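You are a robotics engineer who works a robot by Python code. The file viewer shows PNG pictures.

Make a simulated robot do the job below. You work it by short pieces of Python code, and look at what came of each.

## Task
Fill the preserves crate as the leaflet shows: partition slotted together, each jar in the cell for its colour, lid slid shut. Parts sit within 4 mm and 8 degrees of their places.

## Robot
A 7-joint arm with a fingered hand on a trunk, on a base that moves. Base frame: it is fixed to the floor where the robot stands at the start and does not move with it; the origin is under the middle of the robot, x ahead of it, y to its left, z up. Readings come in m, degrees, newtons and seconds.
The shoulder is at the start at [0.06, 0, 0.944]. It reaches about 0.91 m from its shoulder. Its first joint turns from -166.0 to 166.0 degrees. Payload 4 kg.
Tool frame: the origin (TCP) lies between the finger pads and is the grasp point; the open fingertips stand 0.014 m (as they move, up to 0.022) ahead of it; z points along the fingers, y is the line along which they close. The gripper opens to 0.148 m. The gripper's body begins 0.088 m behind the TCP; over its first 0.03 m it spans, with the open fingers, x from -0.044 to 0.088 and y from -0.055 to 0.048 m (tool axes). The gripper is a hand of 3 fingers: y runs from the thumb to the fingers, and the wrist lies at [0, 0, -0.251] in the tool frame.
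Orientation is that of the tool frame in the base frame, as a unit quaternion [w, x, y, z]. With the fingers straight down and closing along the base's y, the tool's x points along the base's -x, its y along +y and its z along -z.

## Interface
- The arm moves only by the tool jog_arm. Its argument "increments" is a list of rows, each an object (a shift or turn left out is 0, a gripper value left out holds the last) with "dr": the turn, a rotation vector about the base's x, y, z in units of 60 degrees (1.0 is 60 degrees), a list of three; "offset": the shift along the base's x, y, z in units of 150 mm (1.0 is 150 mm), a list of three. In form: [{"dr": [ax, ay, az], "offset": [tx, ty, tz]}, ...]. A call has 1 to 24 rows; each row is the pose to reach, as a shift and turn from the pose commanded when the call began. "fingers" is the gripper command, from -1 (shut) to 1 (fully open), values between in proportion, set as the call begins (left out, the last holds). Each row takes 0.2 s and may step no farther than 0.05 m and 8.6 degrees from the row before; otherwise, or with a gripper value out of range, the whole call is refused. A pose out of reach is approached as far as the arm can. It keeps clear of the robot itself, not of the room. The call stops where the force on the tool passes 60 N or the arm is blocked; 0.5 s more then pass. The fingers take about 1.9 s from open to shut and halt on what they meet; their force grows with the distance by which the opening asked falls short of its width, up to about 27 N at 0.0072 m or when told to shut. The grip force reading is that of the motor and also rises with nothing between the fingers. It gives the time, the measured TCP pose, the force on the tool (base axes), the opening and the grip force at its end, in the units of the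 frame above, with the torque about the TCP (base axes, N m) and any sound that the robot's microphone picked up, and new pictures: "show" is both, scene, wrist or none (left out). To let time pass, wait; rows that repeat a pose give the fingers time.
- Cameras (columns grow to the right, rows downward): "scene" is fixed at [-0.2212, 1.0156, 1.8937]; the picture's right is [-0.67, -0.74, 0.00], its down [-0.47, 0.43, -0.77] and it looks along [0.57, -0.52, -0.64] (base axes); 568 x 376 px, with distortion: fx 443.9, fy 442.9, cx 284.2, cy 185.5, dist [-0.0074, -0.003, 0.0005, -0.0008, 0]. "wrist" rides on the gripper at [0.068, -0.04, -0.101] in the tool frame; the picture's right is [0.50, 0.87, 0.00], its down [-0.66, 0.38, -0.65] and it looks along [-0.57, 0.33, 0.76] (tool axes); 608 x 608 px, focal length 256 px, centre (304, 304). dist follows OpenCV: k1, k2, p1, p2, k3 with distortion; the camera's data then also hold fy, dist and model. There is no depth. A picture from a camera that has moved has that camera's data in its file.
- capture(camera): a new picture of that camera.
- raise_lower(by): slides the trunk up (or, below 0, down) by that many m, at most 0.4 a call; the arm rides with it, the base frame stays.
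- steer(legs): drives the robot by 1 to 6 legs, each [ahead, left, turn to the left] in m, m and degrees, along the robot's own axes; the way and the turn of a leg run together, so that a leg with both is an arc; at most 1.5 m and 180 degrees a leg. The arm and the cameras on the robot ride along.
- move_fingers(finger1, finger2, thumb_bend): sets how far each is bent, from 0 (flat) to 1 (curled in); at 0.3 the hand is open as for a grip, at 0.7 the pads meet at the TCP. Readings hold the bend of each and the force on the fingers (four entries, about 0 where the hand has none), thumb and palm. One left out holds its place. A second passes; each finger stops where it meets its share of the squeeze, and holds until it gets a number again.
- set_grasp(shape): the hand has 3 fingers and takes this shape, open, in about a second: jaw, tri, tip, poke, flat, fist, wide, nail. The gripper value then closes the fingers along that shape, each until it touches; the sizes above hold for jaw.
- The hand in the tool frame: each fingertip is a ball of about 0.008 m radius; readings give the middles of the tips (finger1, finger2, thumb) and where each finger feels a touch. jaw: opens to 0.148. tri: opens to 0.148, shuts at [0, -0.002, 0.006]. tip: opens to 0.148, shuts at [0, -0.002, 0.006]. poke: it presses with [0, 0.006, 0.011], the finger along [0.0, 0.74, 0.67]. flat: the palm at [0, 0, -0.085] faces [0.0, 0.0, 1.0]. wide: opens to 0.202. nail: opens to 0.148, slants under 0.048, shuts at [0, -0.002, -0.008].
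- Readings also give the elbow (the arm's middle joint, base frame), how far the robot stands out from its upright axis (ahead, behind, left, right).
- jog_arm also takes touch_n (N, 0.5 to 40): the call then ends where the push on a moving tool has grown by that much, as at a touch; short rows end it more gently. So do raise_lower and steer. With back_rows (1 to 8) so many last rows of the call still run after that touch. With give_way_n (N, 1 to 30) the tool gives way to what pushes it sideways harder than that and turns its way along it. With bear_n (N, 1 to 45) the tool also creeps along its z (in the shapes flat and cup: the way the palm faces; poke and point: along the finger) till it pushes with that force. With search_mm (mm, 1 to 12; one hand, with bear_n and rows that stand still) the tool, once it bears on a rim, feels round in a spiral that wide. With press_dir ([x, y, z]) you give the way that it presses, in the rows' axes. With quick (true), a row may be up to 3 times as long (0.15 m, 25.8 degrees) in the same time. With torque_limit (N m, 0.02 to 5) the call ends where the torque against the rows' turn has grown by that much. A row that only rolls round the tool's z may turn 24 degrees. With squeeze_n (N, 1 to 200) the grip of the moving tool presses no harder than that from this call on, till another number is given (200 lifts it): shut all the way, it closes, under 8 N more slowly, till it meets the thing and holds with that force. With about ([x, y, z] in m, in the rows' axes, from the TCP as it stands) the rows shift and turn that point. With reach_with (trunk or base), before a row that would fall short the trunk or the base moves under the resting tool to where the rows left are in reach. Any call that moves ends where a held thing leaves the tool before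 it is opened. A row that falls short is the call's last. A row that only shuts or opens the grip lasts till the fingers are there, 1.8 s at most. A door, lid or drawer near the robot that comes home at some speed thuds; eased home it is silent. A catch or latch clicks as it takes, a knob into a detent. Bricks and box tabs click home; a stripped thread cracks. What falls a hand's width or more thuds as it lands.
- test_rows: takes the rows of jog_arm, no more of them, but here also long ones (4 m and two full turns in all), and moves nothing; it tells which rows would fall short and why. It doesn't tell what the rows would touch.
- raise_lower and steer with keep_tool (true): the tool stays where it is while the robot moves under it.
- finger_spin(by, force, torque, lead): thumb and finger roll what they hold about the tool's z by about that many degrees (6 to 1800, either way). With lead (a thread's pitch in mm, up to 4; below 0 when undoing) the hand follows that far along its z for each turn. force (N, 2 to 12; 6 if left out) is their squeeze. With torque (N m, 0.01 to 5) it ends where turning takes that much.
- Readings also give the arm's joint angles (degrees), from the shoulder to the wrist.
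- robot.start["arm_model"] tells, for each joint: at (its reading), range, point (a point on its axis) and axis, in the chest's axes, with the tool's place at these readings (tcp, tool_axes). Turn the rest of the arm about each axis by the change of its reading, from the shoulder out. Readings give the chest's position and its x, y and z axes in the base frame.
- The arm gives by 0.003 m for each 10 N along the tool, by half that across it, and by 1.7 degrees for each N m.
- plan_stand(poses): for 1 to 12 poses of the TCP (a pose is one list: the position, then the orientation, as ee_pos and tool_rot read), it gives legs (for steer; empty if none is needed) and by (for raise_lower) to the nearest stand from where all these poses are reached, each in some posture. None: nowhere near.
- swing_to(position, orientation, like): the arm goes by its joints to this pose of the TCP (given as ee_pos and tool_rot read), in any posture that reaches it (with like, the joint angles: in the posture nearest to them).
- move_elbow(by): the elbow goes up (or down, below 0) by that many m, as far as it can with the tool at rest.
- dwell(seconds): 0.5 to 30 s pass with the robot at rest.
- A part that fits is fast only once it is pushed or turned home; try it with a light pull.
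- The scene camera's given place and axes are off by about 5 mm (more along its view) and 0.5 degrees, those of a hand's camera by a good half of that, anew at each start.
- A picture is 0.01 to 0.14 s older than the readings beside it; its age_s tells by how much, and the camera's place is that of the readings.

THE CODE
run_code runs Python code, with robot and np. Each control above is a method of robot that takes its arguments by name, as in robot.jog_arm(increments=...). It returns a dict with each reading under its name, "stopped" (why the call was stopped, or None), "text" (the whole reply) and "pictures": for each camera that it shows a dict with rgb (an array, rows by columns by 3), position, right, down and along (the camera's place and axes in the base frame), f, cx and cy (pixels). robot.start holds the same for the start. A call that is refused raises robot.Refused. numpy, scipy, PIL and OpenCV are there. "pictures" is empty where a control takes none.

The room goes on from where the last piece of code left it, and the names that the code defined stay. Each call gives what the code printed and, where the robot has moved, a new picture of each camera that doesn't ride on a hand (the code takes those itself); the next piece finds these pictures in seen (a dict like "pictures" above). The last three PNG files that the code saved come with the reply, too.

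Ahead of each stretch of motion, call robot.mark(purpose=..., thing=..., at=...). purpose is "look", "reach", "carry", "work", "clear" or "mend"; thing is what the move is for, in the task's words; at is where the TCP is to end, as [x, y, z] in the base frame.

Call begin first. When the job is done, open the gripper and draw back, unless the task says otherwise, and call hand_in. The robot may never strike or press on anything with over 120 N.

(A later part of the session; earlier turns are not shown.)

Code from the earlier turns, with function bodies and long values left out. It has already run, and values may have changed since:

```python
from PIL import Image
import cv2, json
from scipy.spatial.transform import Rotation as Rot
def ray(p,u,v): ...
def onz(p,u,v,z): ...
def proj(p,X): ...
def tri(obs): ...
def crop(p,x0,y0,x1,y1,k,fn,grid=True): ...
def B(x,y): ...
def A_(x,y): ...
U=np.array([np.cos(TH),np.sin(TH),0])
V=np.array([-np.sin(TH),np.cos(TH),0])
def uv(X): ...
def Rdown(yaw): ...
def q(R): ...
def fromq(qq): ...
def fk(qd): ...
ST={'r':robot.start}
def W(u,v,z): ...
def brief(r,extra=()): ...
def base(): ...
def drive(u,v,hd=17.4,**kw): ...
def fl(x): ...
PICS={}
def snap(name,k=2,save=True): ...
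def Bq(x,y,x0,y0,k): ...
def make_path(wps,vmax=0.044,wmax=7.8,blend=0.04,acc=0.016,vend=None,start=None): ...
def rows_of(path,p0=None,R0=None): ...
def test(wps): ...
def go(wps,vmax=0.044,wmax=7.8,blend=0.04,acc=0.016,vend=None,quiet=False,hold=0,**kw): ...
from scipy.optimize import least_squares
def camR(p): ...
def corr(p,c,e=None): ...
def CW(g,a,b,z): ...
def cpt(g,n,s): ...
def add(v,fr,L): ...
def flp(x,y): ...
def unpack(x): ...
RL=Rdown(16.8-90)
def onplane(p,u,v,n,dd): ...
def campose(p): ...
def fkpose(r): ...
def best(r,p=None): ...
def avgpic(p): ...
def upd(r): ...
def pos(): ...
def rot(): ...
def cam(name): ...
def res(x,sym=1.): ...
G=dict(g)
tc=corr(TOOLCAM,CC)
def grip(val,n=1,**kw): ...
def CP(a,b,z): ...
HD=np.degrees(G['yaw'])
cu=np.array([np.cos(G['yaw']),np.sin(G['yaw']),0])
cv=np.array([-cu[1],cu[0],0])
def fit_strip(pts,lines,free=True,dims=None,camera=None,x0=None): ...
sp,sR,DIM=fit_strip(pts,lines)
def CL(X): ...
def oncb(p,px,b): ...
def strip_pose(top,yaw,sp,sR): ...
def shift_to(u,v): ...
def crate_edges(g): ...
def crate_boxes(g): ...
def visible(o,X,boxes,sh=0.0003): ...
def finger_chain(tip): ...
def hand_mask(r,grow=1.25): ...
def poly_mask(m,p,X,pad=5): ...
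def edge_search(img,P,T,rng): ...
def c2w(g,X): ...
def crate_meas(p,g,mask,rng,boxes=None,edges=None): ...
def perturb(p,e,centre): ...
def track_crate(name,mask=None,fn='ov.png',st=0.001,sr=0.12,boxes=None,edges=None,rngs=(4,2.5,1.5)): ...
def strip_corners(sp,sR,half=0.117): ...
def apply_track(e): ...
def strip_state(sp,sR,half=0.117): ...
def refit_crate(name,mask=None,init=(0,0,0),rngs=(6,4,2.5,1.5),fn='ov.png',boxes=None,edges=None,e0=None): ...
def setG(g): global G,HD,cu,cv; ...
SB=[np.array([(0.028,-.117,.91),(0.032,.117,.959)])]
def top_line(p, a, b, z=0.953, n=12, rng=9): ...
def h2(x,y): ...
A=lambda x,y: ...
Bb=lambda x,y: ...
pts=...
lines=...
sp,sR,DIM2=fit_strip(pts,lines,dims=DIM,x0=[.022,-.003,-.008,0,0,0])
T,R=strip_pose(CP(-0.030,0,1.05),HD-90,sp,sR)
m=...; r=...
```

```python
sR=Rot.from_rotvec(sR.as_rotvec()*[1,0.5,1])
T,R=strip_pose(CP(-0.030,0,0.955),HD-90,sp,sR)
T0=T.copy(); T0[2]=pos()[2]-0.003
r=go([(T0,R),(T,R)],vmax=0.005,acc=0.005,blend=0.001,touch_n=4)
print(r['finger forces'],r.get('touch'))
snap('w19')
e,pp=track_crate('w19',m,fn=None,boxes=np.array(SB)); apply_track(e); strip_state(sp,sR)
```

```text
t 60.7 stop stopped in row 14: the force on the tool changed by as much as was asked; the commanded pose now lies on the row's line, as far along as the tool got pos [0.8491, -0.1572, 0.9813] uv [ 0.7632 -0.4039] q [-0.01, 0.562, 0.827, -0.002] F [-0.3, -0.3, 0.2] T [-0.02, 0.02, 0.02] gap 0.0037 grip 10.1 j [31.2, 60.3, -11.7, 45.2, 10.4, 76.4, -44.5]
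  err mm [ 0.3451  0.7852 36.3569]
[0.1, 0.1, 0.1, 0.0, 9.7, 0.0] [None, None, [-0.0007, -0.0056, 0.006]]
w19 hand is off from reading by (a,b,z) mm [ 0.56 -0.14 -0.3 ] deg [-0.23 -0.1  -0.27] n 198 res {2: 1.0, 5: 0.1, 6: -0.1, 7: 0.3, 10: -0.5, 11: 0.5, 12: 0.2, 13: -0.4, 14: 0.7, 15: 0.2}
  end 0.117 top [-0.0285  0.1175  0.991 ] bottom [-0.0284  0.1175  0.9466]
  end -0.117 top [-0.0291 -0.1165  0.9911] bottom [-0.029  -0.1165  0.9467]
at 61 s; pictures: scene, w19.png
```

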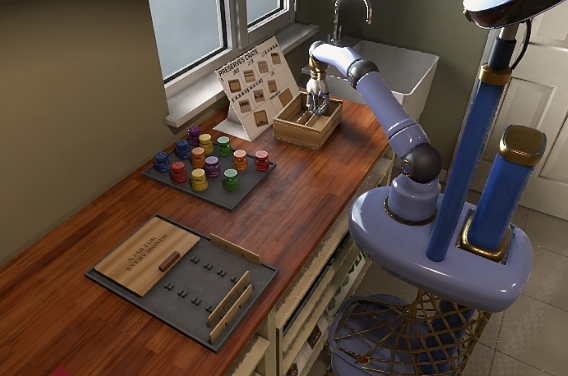

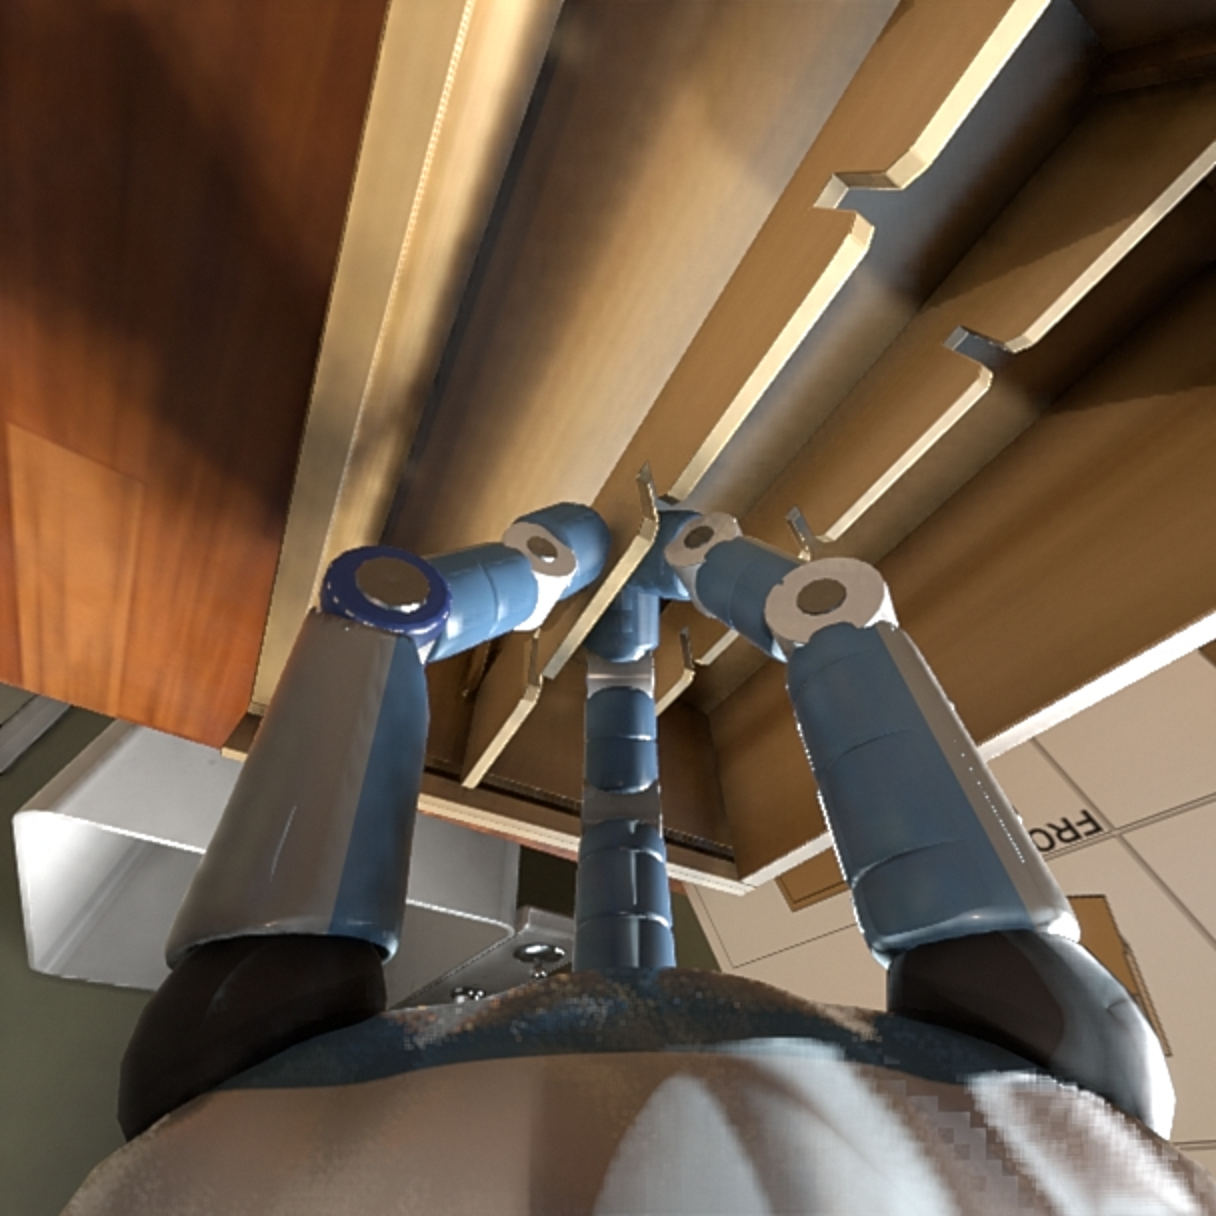

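```python
T,R=strip_pose(CP(-0.0302,0,0.954),HD-90,sp,sR)
T0=T.copy(); T0[2]=pos()[2]-0.002
r=go([(T0,R),(T,R)],vmax=0.005,acc=0.003,blend=0.001,touch_n=5)
print(r['finger forces'],r.get('touch'))
snap('w20')
e,pp=track_crate('w20',m,fn=None,boxes=np.array(SB)); apply_track(e); strip_state(sp,sR)
```

```text
t 63.1 stop stopped in row 9: the force on the tool changed by as much as was asked; the commanded pose now lies on the row's line, as far along as the tool got pos [0.8487, -0.1592, 0.9477] uv [ 0.7623 -0.4057] q [-0.01, 0.562, 0.827, -0.002] F [0.2, 0.2, 0.5] T [0.0, 0.03, 0.03] gap 0.004 grip 10.0 j [31.3, 62.0, -11.4, 47.8, 10.5, 72.1, -44.9]
  err mm [-0.825  -0.8571  3.6806]
[0.0, 0.0, 0.1, 0.0, 9.5, 0.1] [None, None, [-0.0001, -0.0064, 0.0058]]
w20 hand is off from reading by (a,b,z) mm [-0.25 -5.67 -2.83] deg [-0.29 -1.78 -0.01] n 122 res {5: 0.2, 6: -0.1, 8: -0.5, 10: -0.1, 12: -0.3, 13: -0.0, 14: 0.4, 15: -0.1}
  end 0.117 top [-0.032   0.1108  0.9545] bottom [-0.0306  0.1108  0.9101]
  end -0.117 top [-0.0317 -0.1232  0.9549] bottom [-0.0303 -0.1232  0.9105]
at 63 s; pictures: scene, w20.png
```

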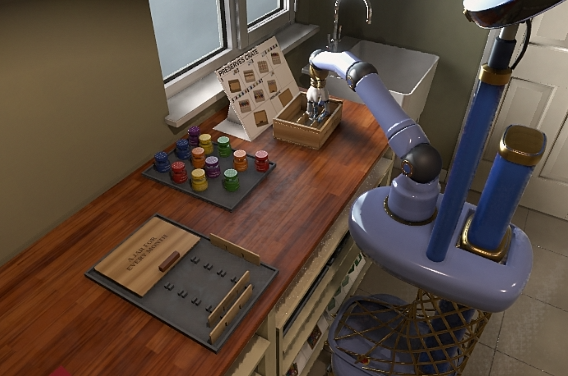

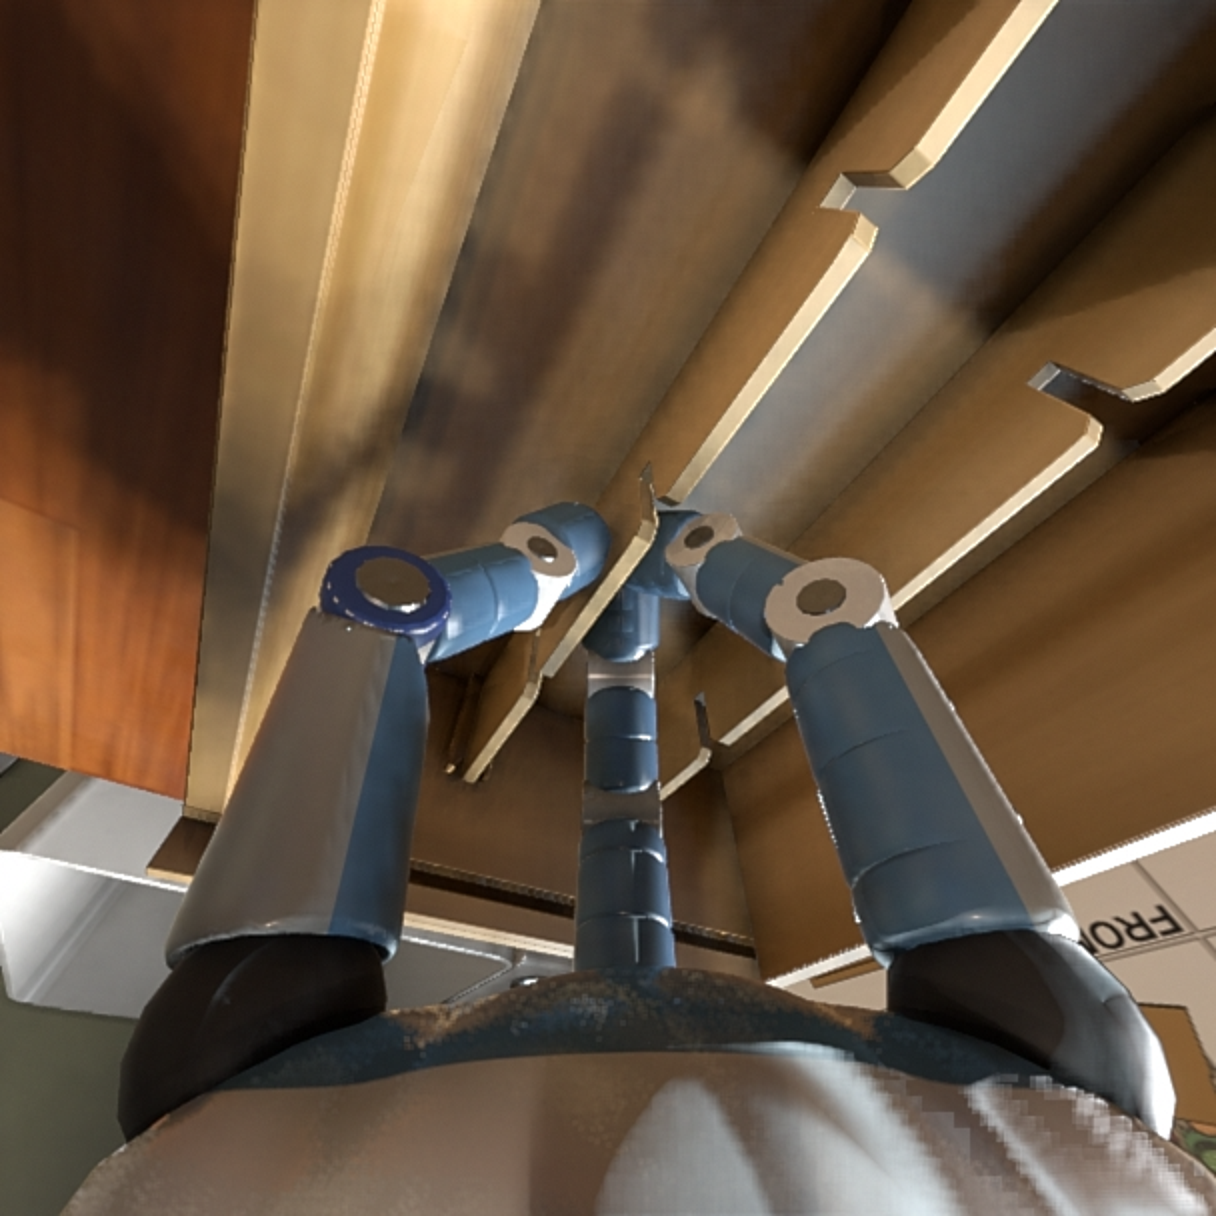

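```python
upd(ST['r'])
robot.mark(purpose='clear',thing='second long partition strip',at=fl(CP(-0.03,0.02,1.055)))
r=grip(-0.725,n=2)
if max(r['finger forces'])<1:
    P=pos()
    r=go([(P+[0,0,0.06],None),(CP(-0.03,0.025,1.055),RL)],vmax=0.035,acc=0.01,blend=0.03)
    snap('w21')
    SB.append(np.array([(-0.032,-.117,.91),(-0.028,.117,.958)]))
    g=refit_crate('w21',fn=None,boxes=np.array(SB),rngs=(4,2.5,1.5))
```

```text
t 64.5 stop None pos [0.8487, -0.159, 0.9473] uv [ 0.7623 -0.4055] q [-0.01, 0.562, 0.827, -0.002] F [-1.0, 1.5, 0.0] T [-0.02, 0.02, -0.01] gap 0.0207 grip 0.1 j [31.3, 62.1, -11.4, 47.9, 10.5, 72.0, -44.9]
[[0.0162, 0.0099, 0.0059], [-0.015, 0.0092, 0.0056], [0.0001, -0.0178, 0.0065]] [0.64, 0.65, 0.64] [0.1, 0.1, 0.0, 0.0, 0.0, 0.0]
t 66.3 stop None pos [0.8279, -0.1141, 1.0546] uv [ 0.7559 -0.3565] q [0.001, 0.593, 0.805, -0.001] F [0.3, -0.2, 0.1] T [0.03, 0.01, 0.02] gap 0.0207 grip 0.0 j [26.3, 47.4, -12.7, 56.9, 9.4, 76.5, -37.4]
  err mm [0.4684 0.8492 0.1638]
w21 crate moved a,b mm [-1.0678  0.7279] yaw 0.07 dz -0.6 n 346 {0: -0.6, 1: 0.4, 2: 0.0, 5: 0.1, 6: 0.0, 7: -0.1, 10: -0.2, 11: 0.4, 12: 0.1, 13: -0.2, 14: 0.1, 15: 0.0}
at 66 s; pictures: scene, w21.png
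```

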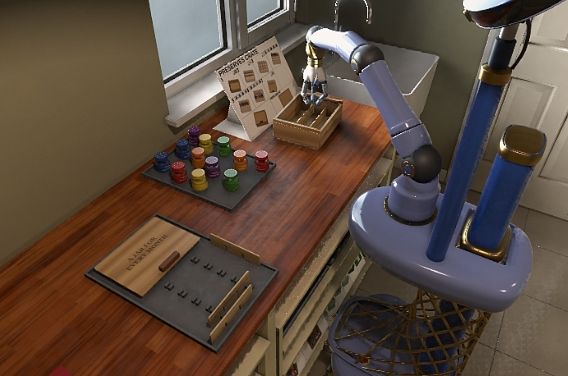

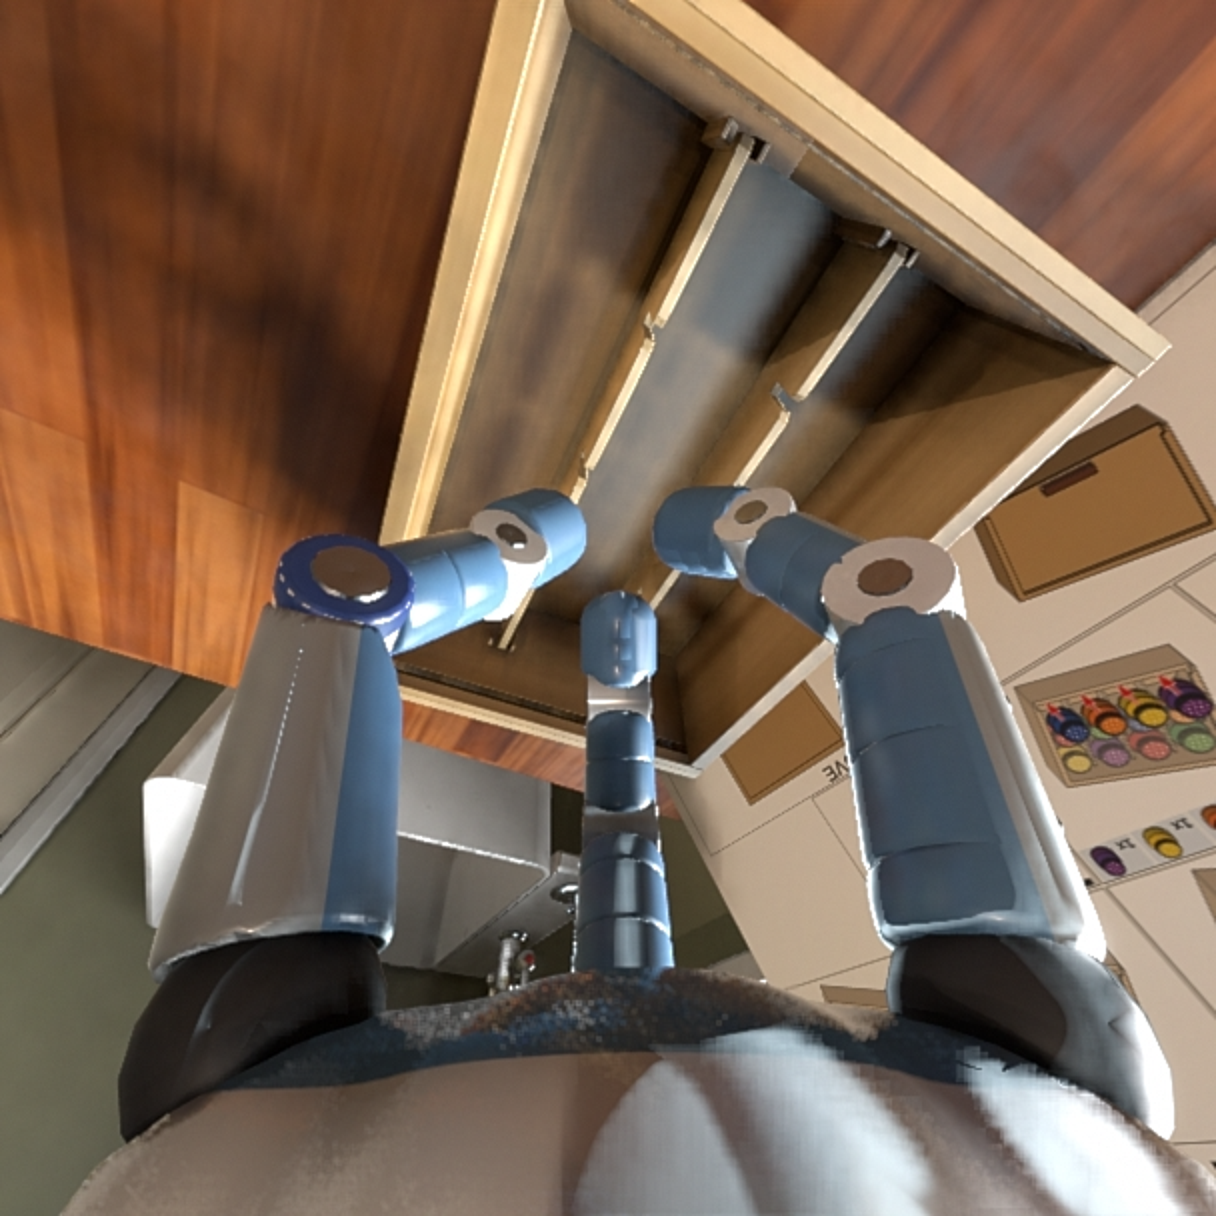

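```python
setG(g)
crop(PICS['w21'],270,50,470,260,6,'a.png')
gS2=W(0.5324+0.004,0.522,0.946)
robot.mark(purpose='reach',thing='short partition strip',at=fl(gS2))
H_=gS2+[0,0,0.035]
print(test([(W(0.66,0.1,1.06),RL),(H_+[0,0,.05],RL),(gS2,RL)]))
r=go([(W(0.68,0.10,1.06),RL),(gS2+[0,0,0.08]-0.03*V,RL),(H_,RL)],blend=0.12,vmax=0.048)
snap('w22')
p=cam('w22')
```

```text
every row is in reach
fingertips at the last pose, as now bent (base frame): [[0.359, 0.676, 0.94], [0.368, 0.647, 0.94], [0.338, 0.653, 0.94]]
t 71.2 stop None pos [0.355, 0.658, 0.9808] uv [0.5355 0.5217] q [-0.001, 0.599, 0.801, -0.001] F [-1.1, 0.0, -0.1] T [0.05, -0.03, -0.02] gap 0.0207 grip 0.1 j [-62.7, 57.3, 2.7, 50.4, -2.2, 72.4, 65.2]
  err mm [-0.937  -0.7033  0.0358]
at 71 s; pictures: scene, a.png, w22.png
```

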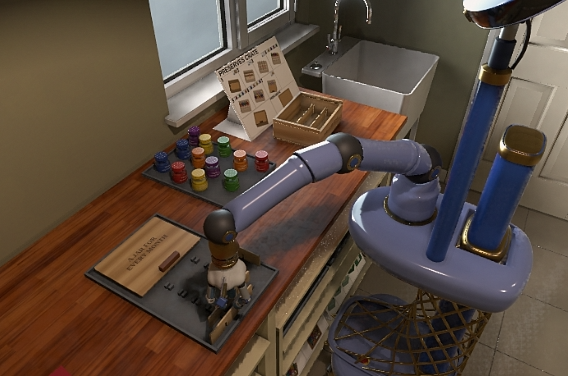

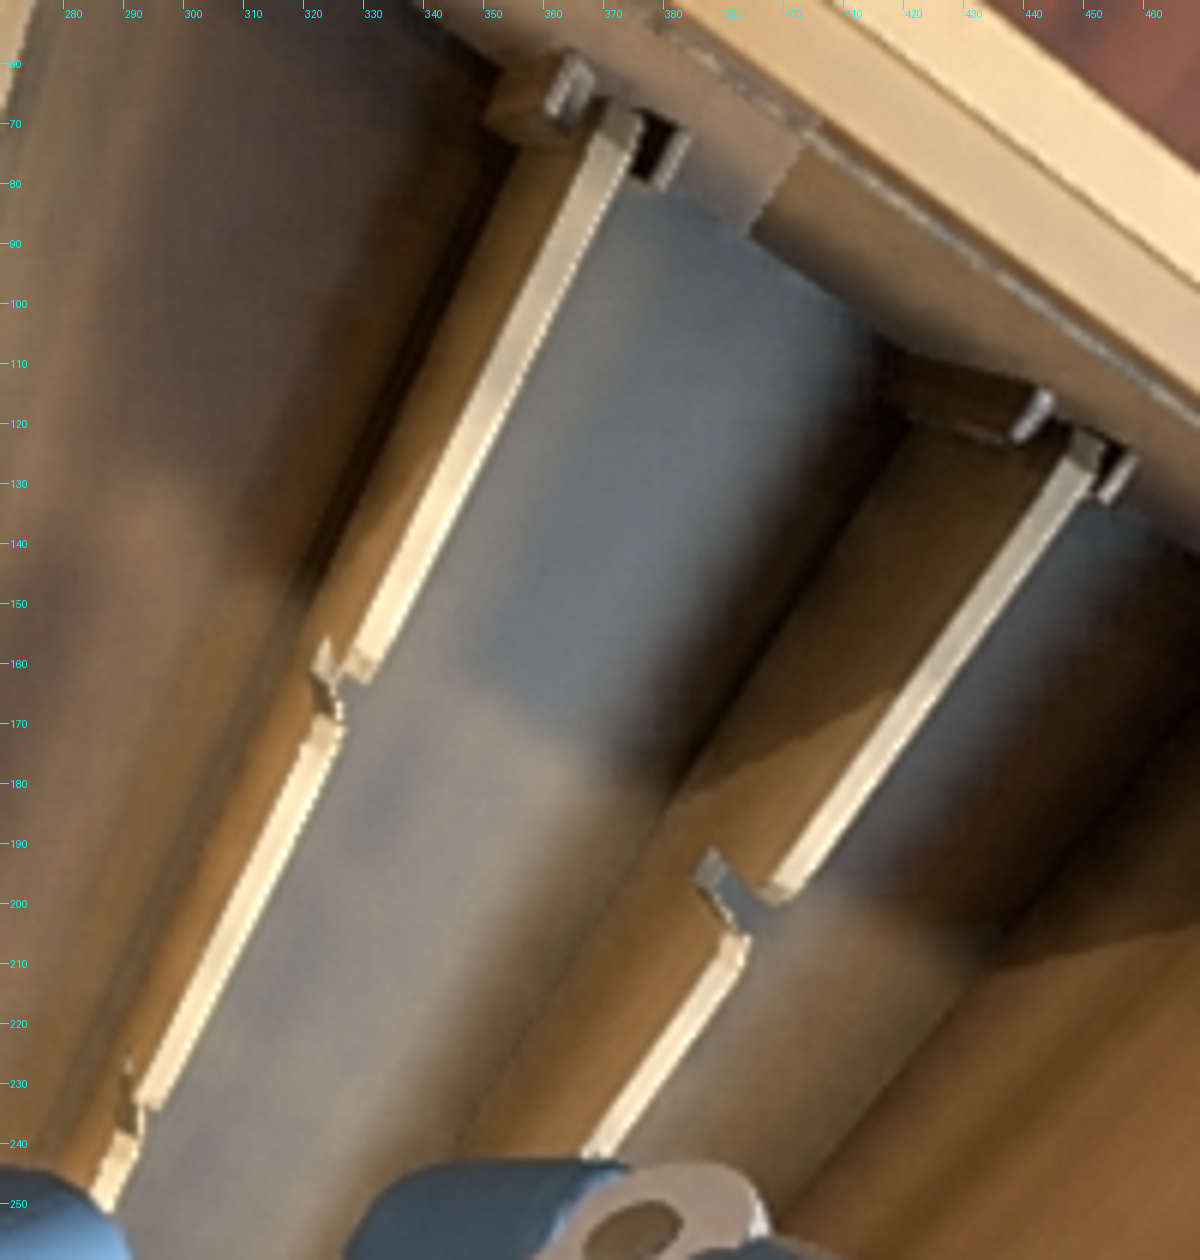

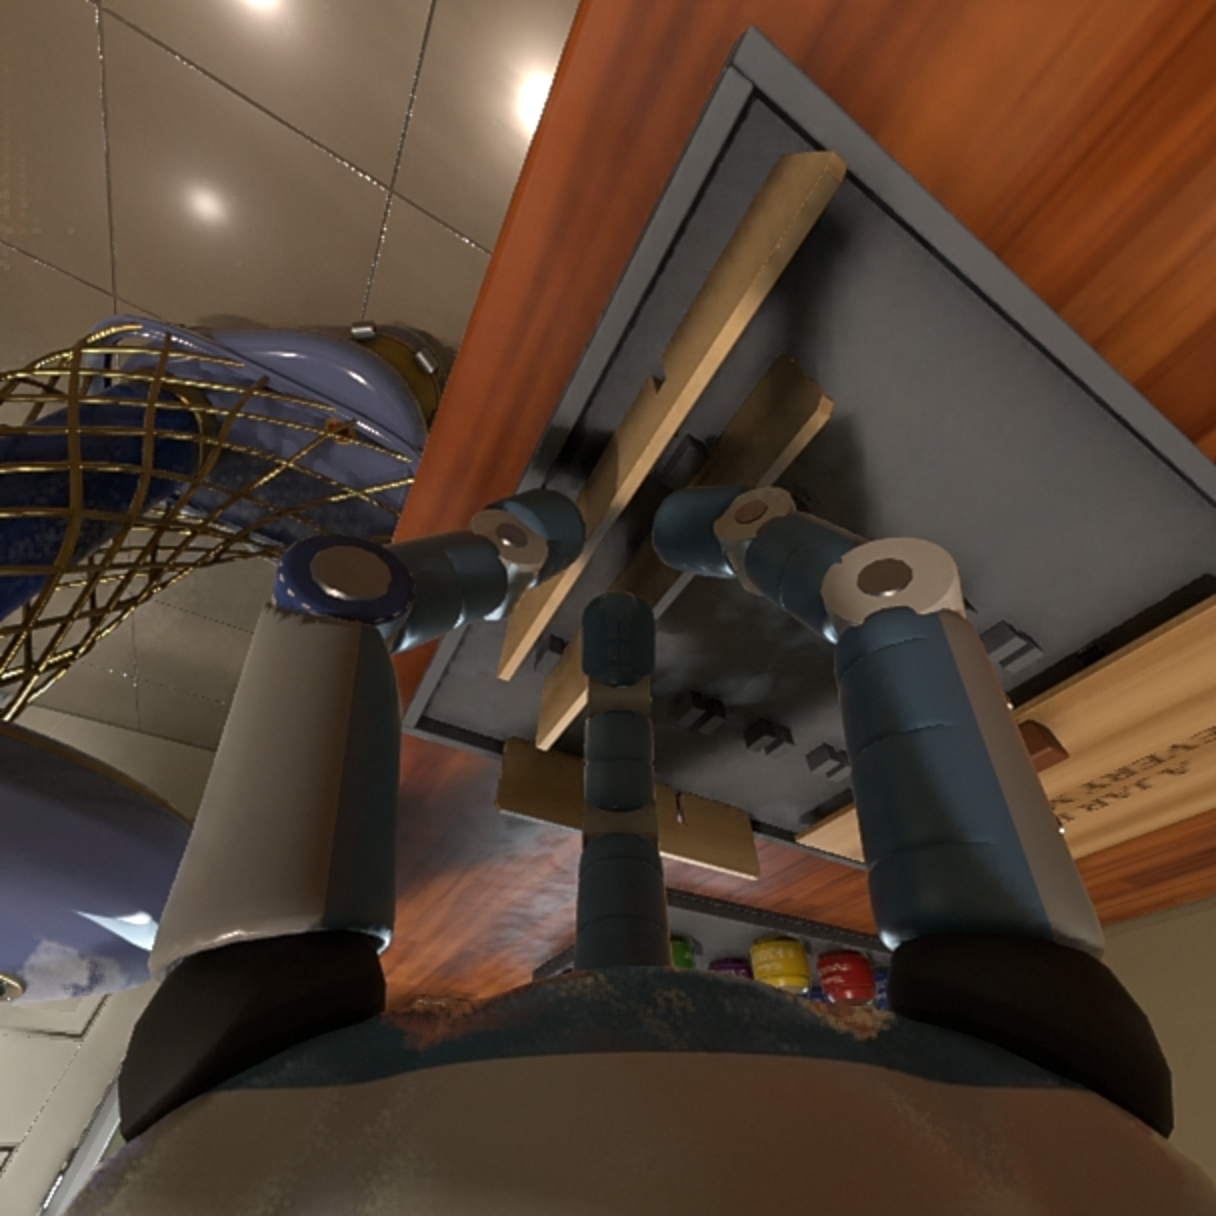

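```python
p21=cam('w21'); f_=(270,50,6)
for n,a,b in [('front left slot',(366,652),(318,745)),('back left slot',(787,886),(732,950))]:
    print(n,(CL(onz(p21,*Bq(*a,*f_),.9574))+CL(onz(p21,*Bq(*b,*f_),.9574)))/2,CL(onz(p21,*Bq(*a,*f_),.9574)))
print([CL(onz(p21,*Bq(*a,*f_),.9574)) for a in [(612,140),(1080,465),(150,1103),(120,1158)]])
o=top_line(p,h2(710,360),h2(510,668),n=5,rng=8); print(o.T)
E1=uv(onz(p,*h2(831,176),.953)); E2=uv(onz(p,*h2(503,678),.953)); print(E1,E2,(E1+E2)/2,'S1',uv(onz(p,*h2(822,408),.953)),uv(onz(p,*h2(542,748),.953)),uv(pos()))
uS=np.median(o[:,0]); vS=(E1[1]+E2[1])/2
if abs(uS-0.5324)<0.002 and abs(vS-0.522)<0.004:
    gS2=W(uS+0.004,vS,0.946)
    r=go([(gS2,RL)],vmax=0.012,acc=0.006); print(r['finger forces'])
    if not r['stopped'] and max(r['finger forces'])<1:
        r=grip(-1,n=4,squeeze_n=10); print(r.get('touch'))
        if r['grip_force']>6:
            robot.mark(purpose='carry',thing='short partition strip',at=fl(CP(0,0.064,0.95)))
            r=go([(pos()+[0,0,0.06],RL)],vmax=0.025,acc=0.007); print(r['fingertips'],r['finger forces'],r.get('touch'))
snap('w23')
```

```text
front left slot [-0.0301  0.0597  0.9574] [-0.03    0.0653  0.9574]
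back left slot [0.0305 0.0607 0.9574] [0.0311 0.0654 0.9574]
[array([-0.0302,  0.1138,  0.9574]), array([0.0306, 0.1142, 0.9574]), array([-0.0296,  0.0037,  0.9574]), array([-0.03  , -0.0059,  0.9574])]
[[0.5342 0.534  0.5338 0.5331 0.5325]
 [0.5689 0.5473 0.5209 0.4879 0.4453]
 [0.0042 0.0041 0.0035 0.0041 0.0042]]
[0.5343 0.6075] [0.532  0.4388] [0.5332 0.5232] S1 [0.5651 0.5735] [0.5639 0.4038] [0.5353 0.5216]
t 72.7 stop None pos [0.357, 0.6613, 0.9453] uv [0.5384 0.5243] q [-0.002, 0.594, 0.805, 0.0] F [1.1, 0.1, 0.0] T [-0.03, -0.05, 0.0] gap 0.0207 grip 0.0 j [-62.6, 60.1, 2.7, 51.1, -2.3, 68.8, 64.5]
  err mm [-0.2962  0.46    0.4022]
[0.0, 0.0, 0.1, 0.0, 0.0, 0.0]
t 74.1 stop None pos [0.3571, 0.6614, 0.9452] uv [0.5385 0.5243] q [-0.002, 0.594, 0.805, 0.0] F [0.7, 0.1, -0.5] T [0.01, 0.02, -0.02] gap 0.0059 grip 10.1 j [-62.6, 60.1, 2.7, 51.1, -2.3, 68.8, 64.5]
[[0.0057, 0.003, 0.0052], [-0.0059, 0.0045, 0.0055], [-0.0002, -0.0111, 0.0051]] [0.71, 0.71, 0.67] [9.7, 0.0, 0.0, 0.1, 9.2, 0.0]
[[0.0029, 0.0015, 0.0048], None, [-0.0003, -0.0056, 0.0051]]
t 75.8 stop None pos [0.3574, 0.6616, 1.0062] uv [0.5389 0.5244] q [-0.002, 0.594, 0.805, 0.0] F [0.1, 0.9, -0.4] T [-0.05, -0.04, 0.02] gap 0.0057 grip 9.9 j [-62.6, 56.9, 2.7, 46.7, -2.1, 76.5, 64.4]
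  err mm [ 0.8     0.4063 -0.4529]
[[0.0057, 0.003, 0.0052], [-0.0059, 0.0045, 0.0055], [-0.0002, -0.0111, 0.0051]] [0.1, 0.0, 0.1, 0.1, 9.0, 0.0] [None, None, [-0.0006, -0.0061, 0.0042]]
at 76 s; pictures: scene, w23.png
```

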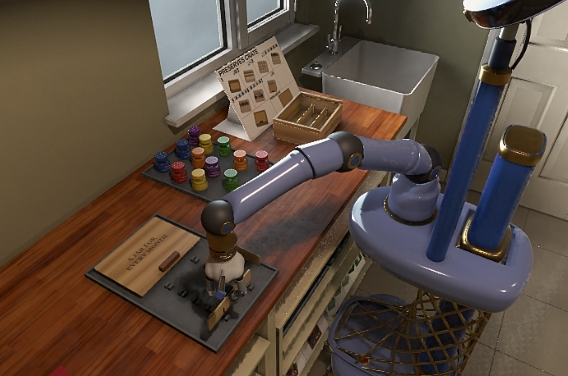

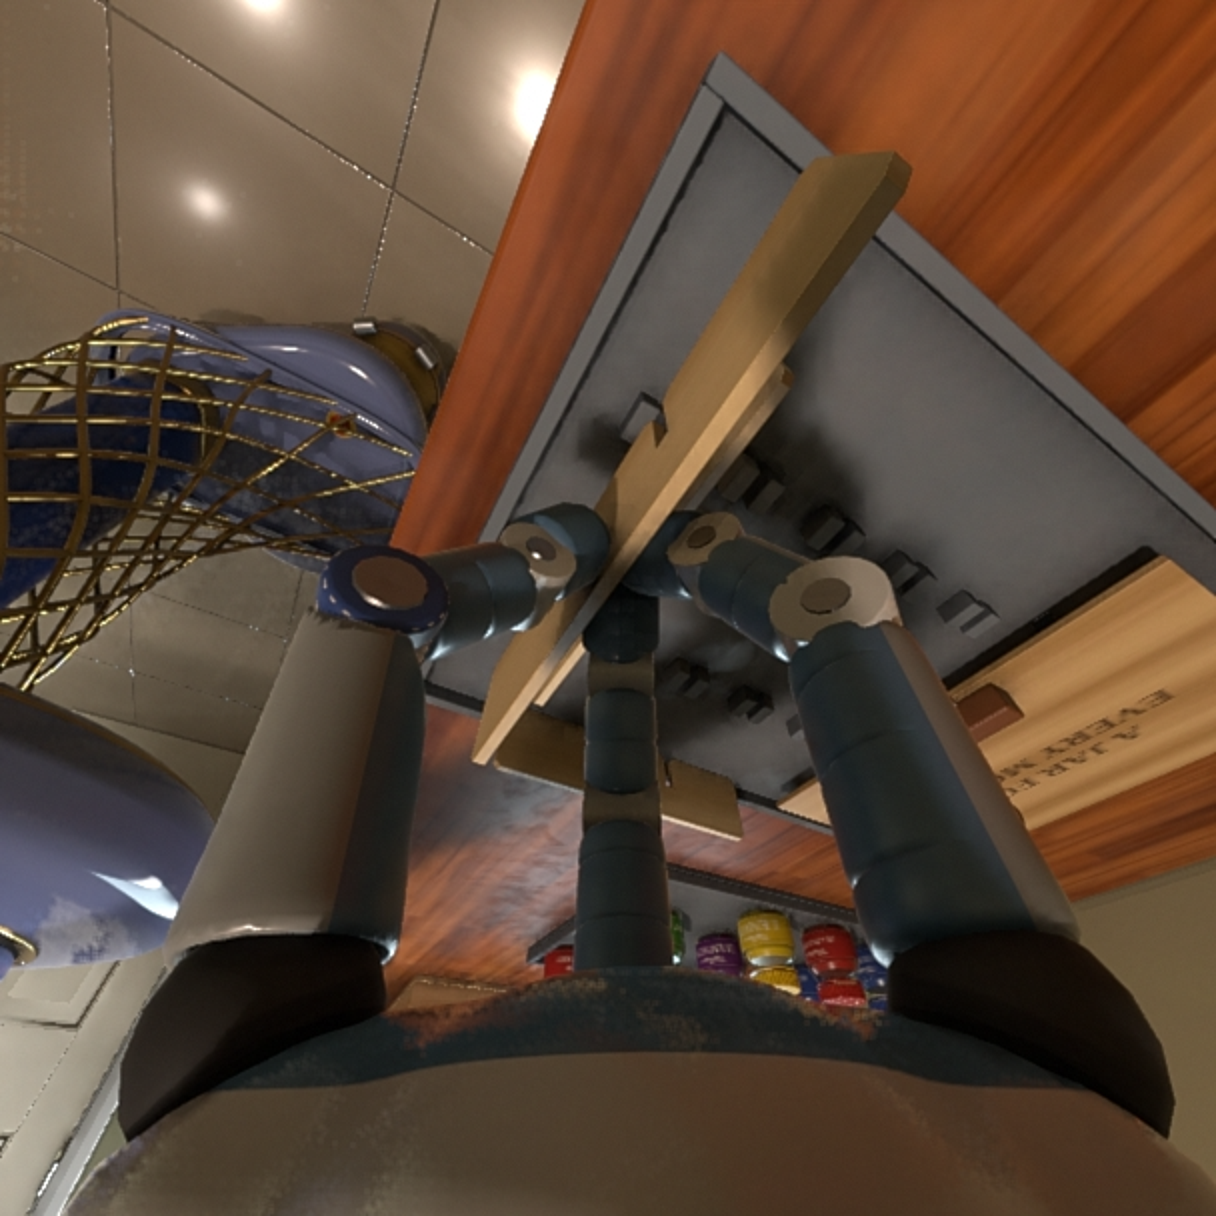

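```python
crop(PICS['w23'],300,65,470,255,7,'a.png')
crop(PICS['w23'],225,240,345,390,8,'b.png')
```

```text
at 76 s; pictures: a.png, b.png
```

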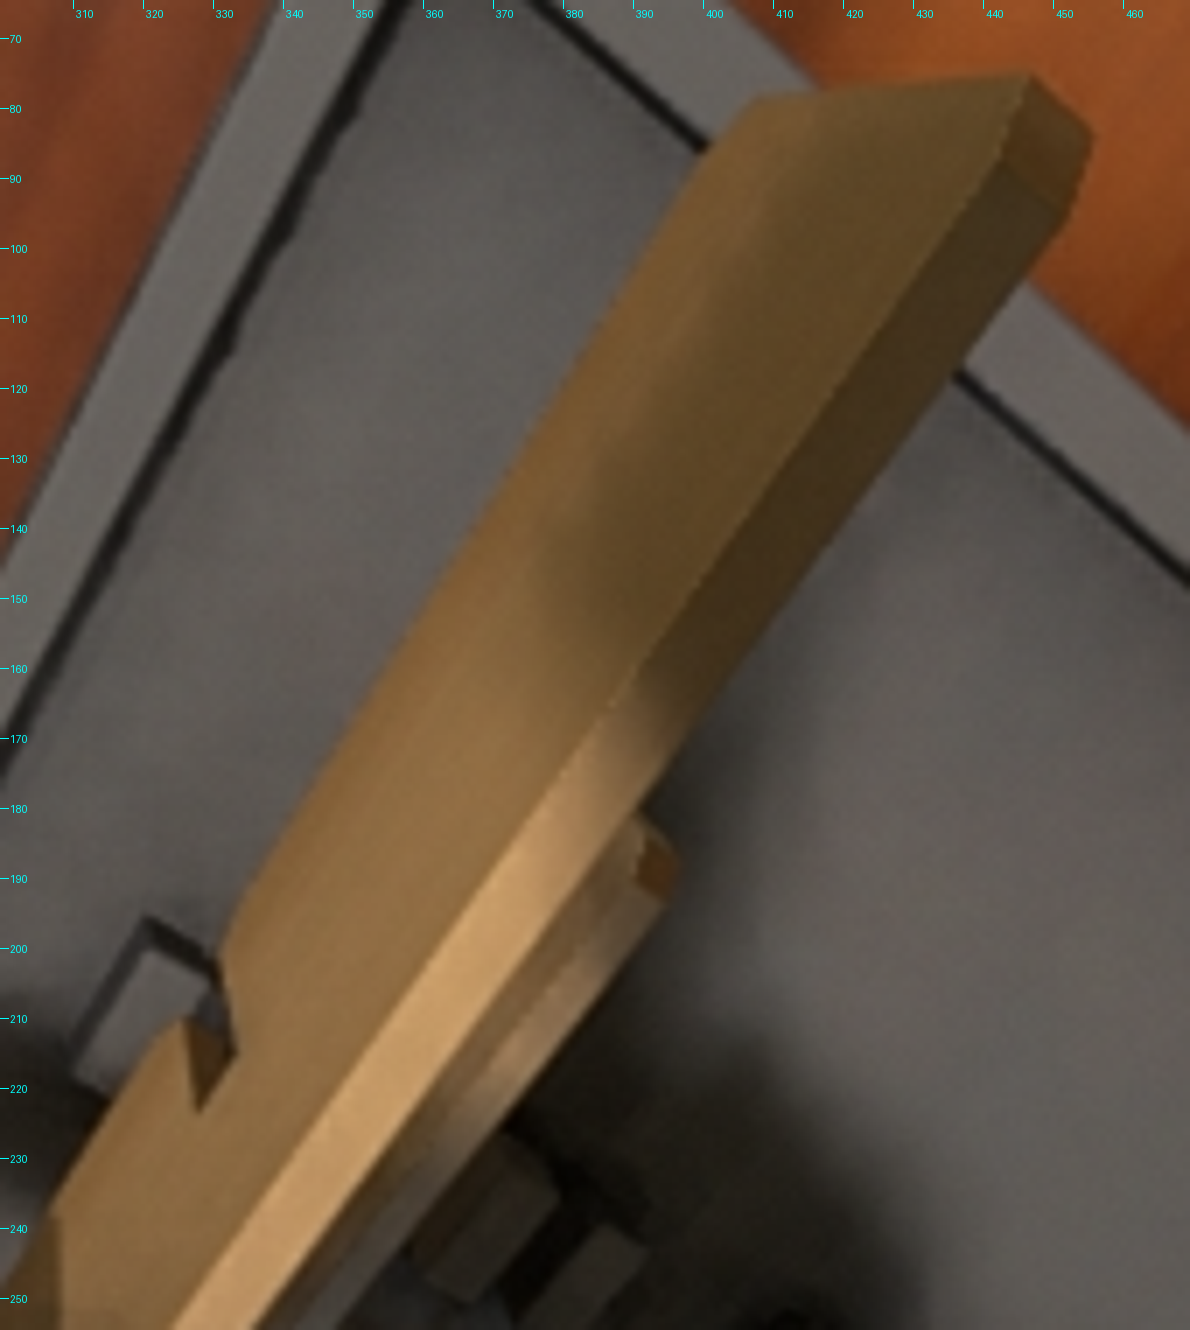

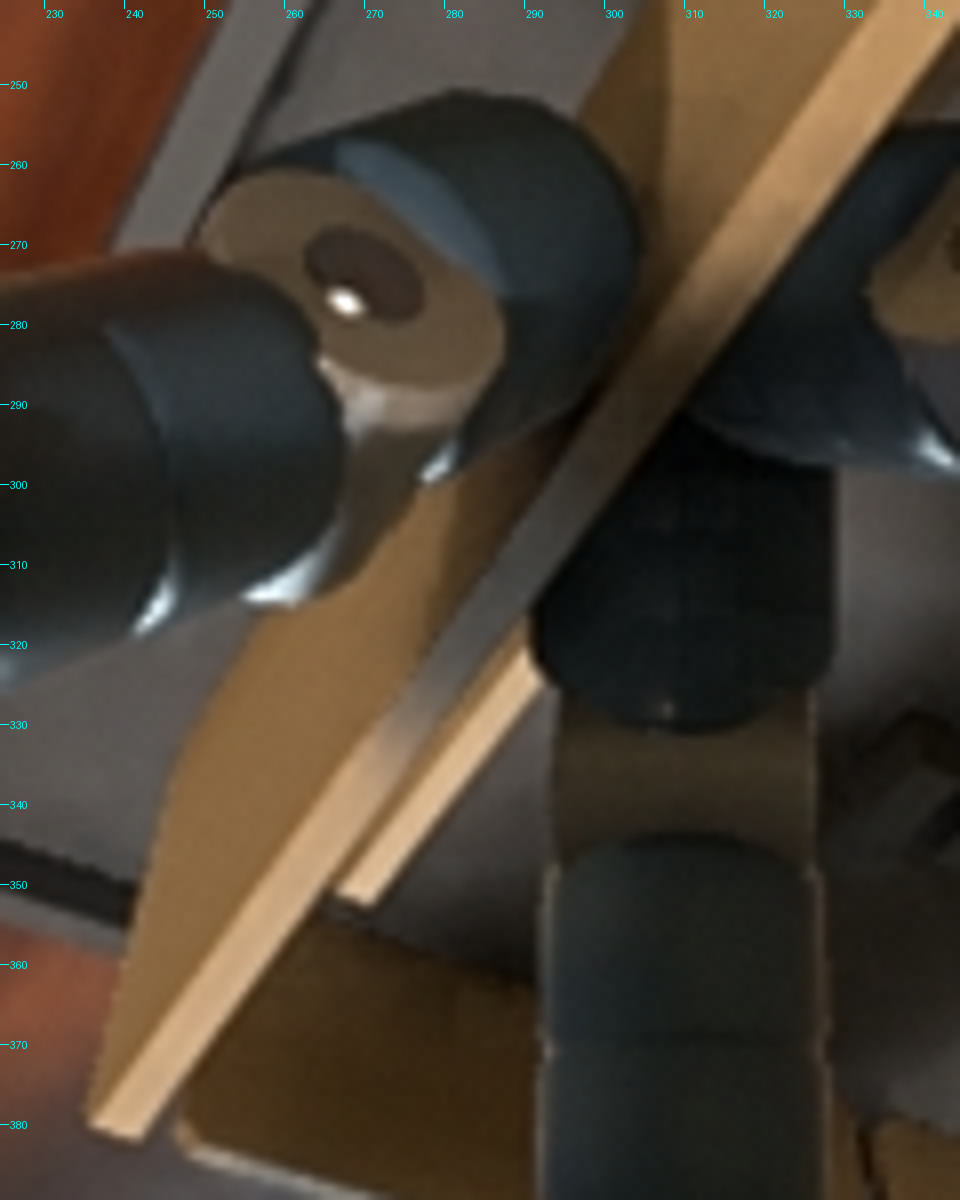

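```python
A=lambda x,y:np.array(Bq(x,y,300,65,7)); Bb=lambda x,y:np.array(Bq(x,y,225,240,8))
DS=dict(t=.002,s=.0027,ch=.003,H=.043,sd=.0212,L=.0841)
pts=[('L+ch,-t,ch',A(1030,73)),('L+ch,t,ch',A(1097,133)),('L,-t,0',A(998,165)),('L,t,0',A(1067,217)),('L+ch,-t,H-ch',A(757,97)),('p/2+s,-t,sd',A(238,1052)),('p/2-s,-t,sd',A(199,1115)),('p/2+s,-t,H-ch',A(219,958)),('p/2-s,-t,H-ch',A(183,1017)),('-L,-t,0',Bb(88,1128)),('-L,t,0',Bb(140,1142))]
lines=[('-t,0',A(172,1330)),('-t,0',Bb(880,0)),('t,0',A(250,1330)),('t,0',Bb(960,40)),('-t,H',A(600,320)),('-t,H',A(350,725)),('-t,H',A(50,1215)),('-t,H',Bb(235,665))]
sp,sR,_=fit_strip(pts,lines,dims=DS,free=False)
def track_crate(name,mask=None,fn='ov.png',st=0.001,sr=0.12,boxes=None,edges=None,rngs=(4,2.5,1.5)):
    p=cam(name); mask=hand_mask(p['r']) if mask is None else mask; e=np.zeros(6)
    for rng in rngs:
        X,Q,N,w,ID=crate_meas(perturb(p,e,p['tcp']),G,mask,rng,boxes,edges); Xw=c2w(G,X)
        def f(e):
            r_=((proj(perturb(p,e,p['tcp']),Xw)-Q)*N).sum(1)*w/1.2; c=.6 if rng<4 else 1.2
            return np.r_[np.sign(r_)*c*np.sqrt(np.log1p((r_/c)**2)),e[:3]/st,e[3:]/np.radians(sr)]
        so=least_squares(f,e,x_scale=1e-3); e=so.x
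    pp=perturb(p,e,p['tcp']); rr=((proj(pp,Xw)-Q)*N).sum(1)
    print(name,'hand is off from reading by (a,b,z) mm',np.array([e[:3]@cu,e[:3]@cv,e[2]]).round(5)*1000,'deg',np.degrees([e[3:]@cu,e[3:]@cv,e[5]]).round(2),'n',len(X),'res',{int(k):round(float(np.median(rr[ID==k])),1) for k in set(ID)})
    if fn:
        im=cv2.resize(p['rgb'],(1216,1216),interpolation=cv2.INTER_CUBIC)
        for a in proj(pp,Xw): cv2.circle(im,(int(round(a[0]*2+.5)),int(round(a[1]*2+.5))),1,(0,255,0),-1)
        Image.fromarray(im).save(fn)
    return e,pp
def strip_state(sp,sR,half=0.117):
    t,R=ST['best']
    for x in (half,-half):
        print('  end',x,'top',CL(t+R.apply(sp+sR.apply([x,0,0]))),'bottom',CL(t+R.apply(sp+sR.apply([x,0,.043]))))
T,R=strip_pose(CP(0,0.0602,1.048),HD,sp,sR)
print(test([(T,R)]))
if np.degrees(sR.magnitude())<6:
    r=go([(pos()+[0,0,0.05]-0.06*V+0.02*U,RL),(W(0.68,0.08,1.06),Rdown(-22)),(T+[0,0,0.02]+0.05*cv,R),(T,R)],blend=0.1,vmax=0.047)
    snap('w24',save=False)
    m=poly_mask(hand_mask(ST['r'],1.0),tc,strip_corners(sp,sR,.0875))
    e,pp=track_crate('w24',m,boxes=np.array(SB)); apply_track(e); strip_state(sp,sR,.087)
```

```text
pos mm [ 0.0813 -4.0336 -8.4618] rot [-0.9018 -0.2892 -0.1709] sd [0.1033 0.1196 0.1994] [0.1693 0.1686 0.0823] {} rms 0.47448063171971744 1.4754577814245096
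every row is in reach
fingertips at the last pose, as now bent (base frame): [[0.834, -0.067, 1.035], [0.844, -0.063, 1.035], [0.844, -0.079, 1.035]]
t 80.4 stop None pos [0.84, -0.0687, 1.0402] uv [ 0.781  -0.3168] q [-0.003, -0.179, 0.984, -0.003] F [0.7, 0.8, 0.0] T [-0.01, 0.02, 0.0] gap 0.0056 grip 10.3 j [30.3, 47.7, 5.5, 58.2, -4.7, 74.3, -119.1]
  err mm [-0.3461 -0.2644  0.7011]
w24 hand is off from reading by (a,b,z) mm [0.19 1.81 0.15] deg [ 0.09 -0.04  0.02] n 174 res {0: -0.2, 1: 0.1, 3: 0.3, 7: 0.1, 10: -1.1, 11: 0.5, 12: 0.3, 13: -0.4, 14: 0.2, 15: 0.1}
  end 0.087 top [-0.0873  0.0627  1.0488] bottom [-0.0873  0.0631  1.0058]
  end -0.087 top [0.0867 0.0609 1.0488] bottom [0.0867 0.0614 1.0058]
at 80 s; pictures: scene, ov.png
```

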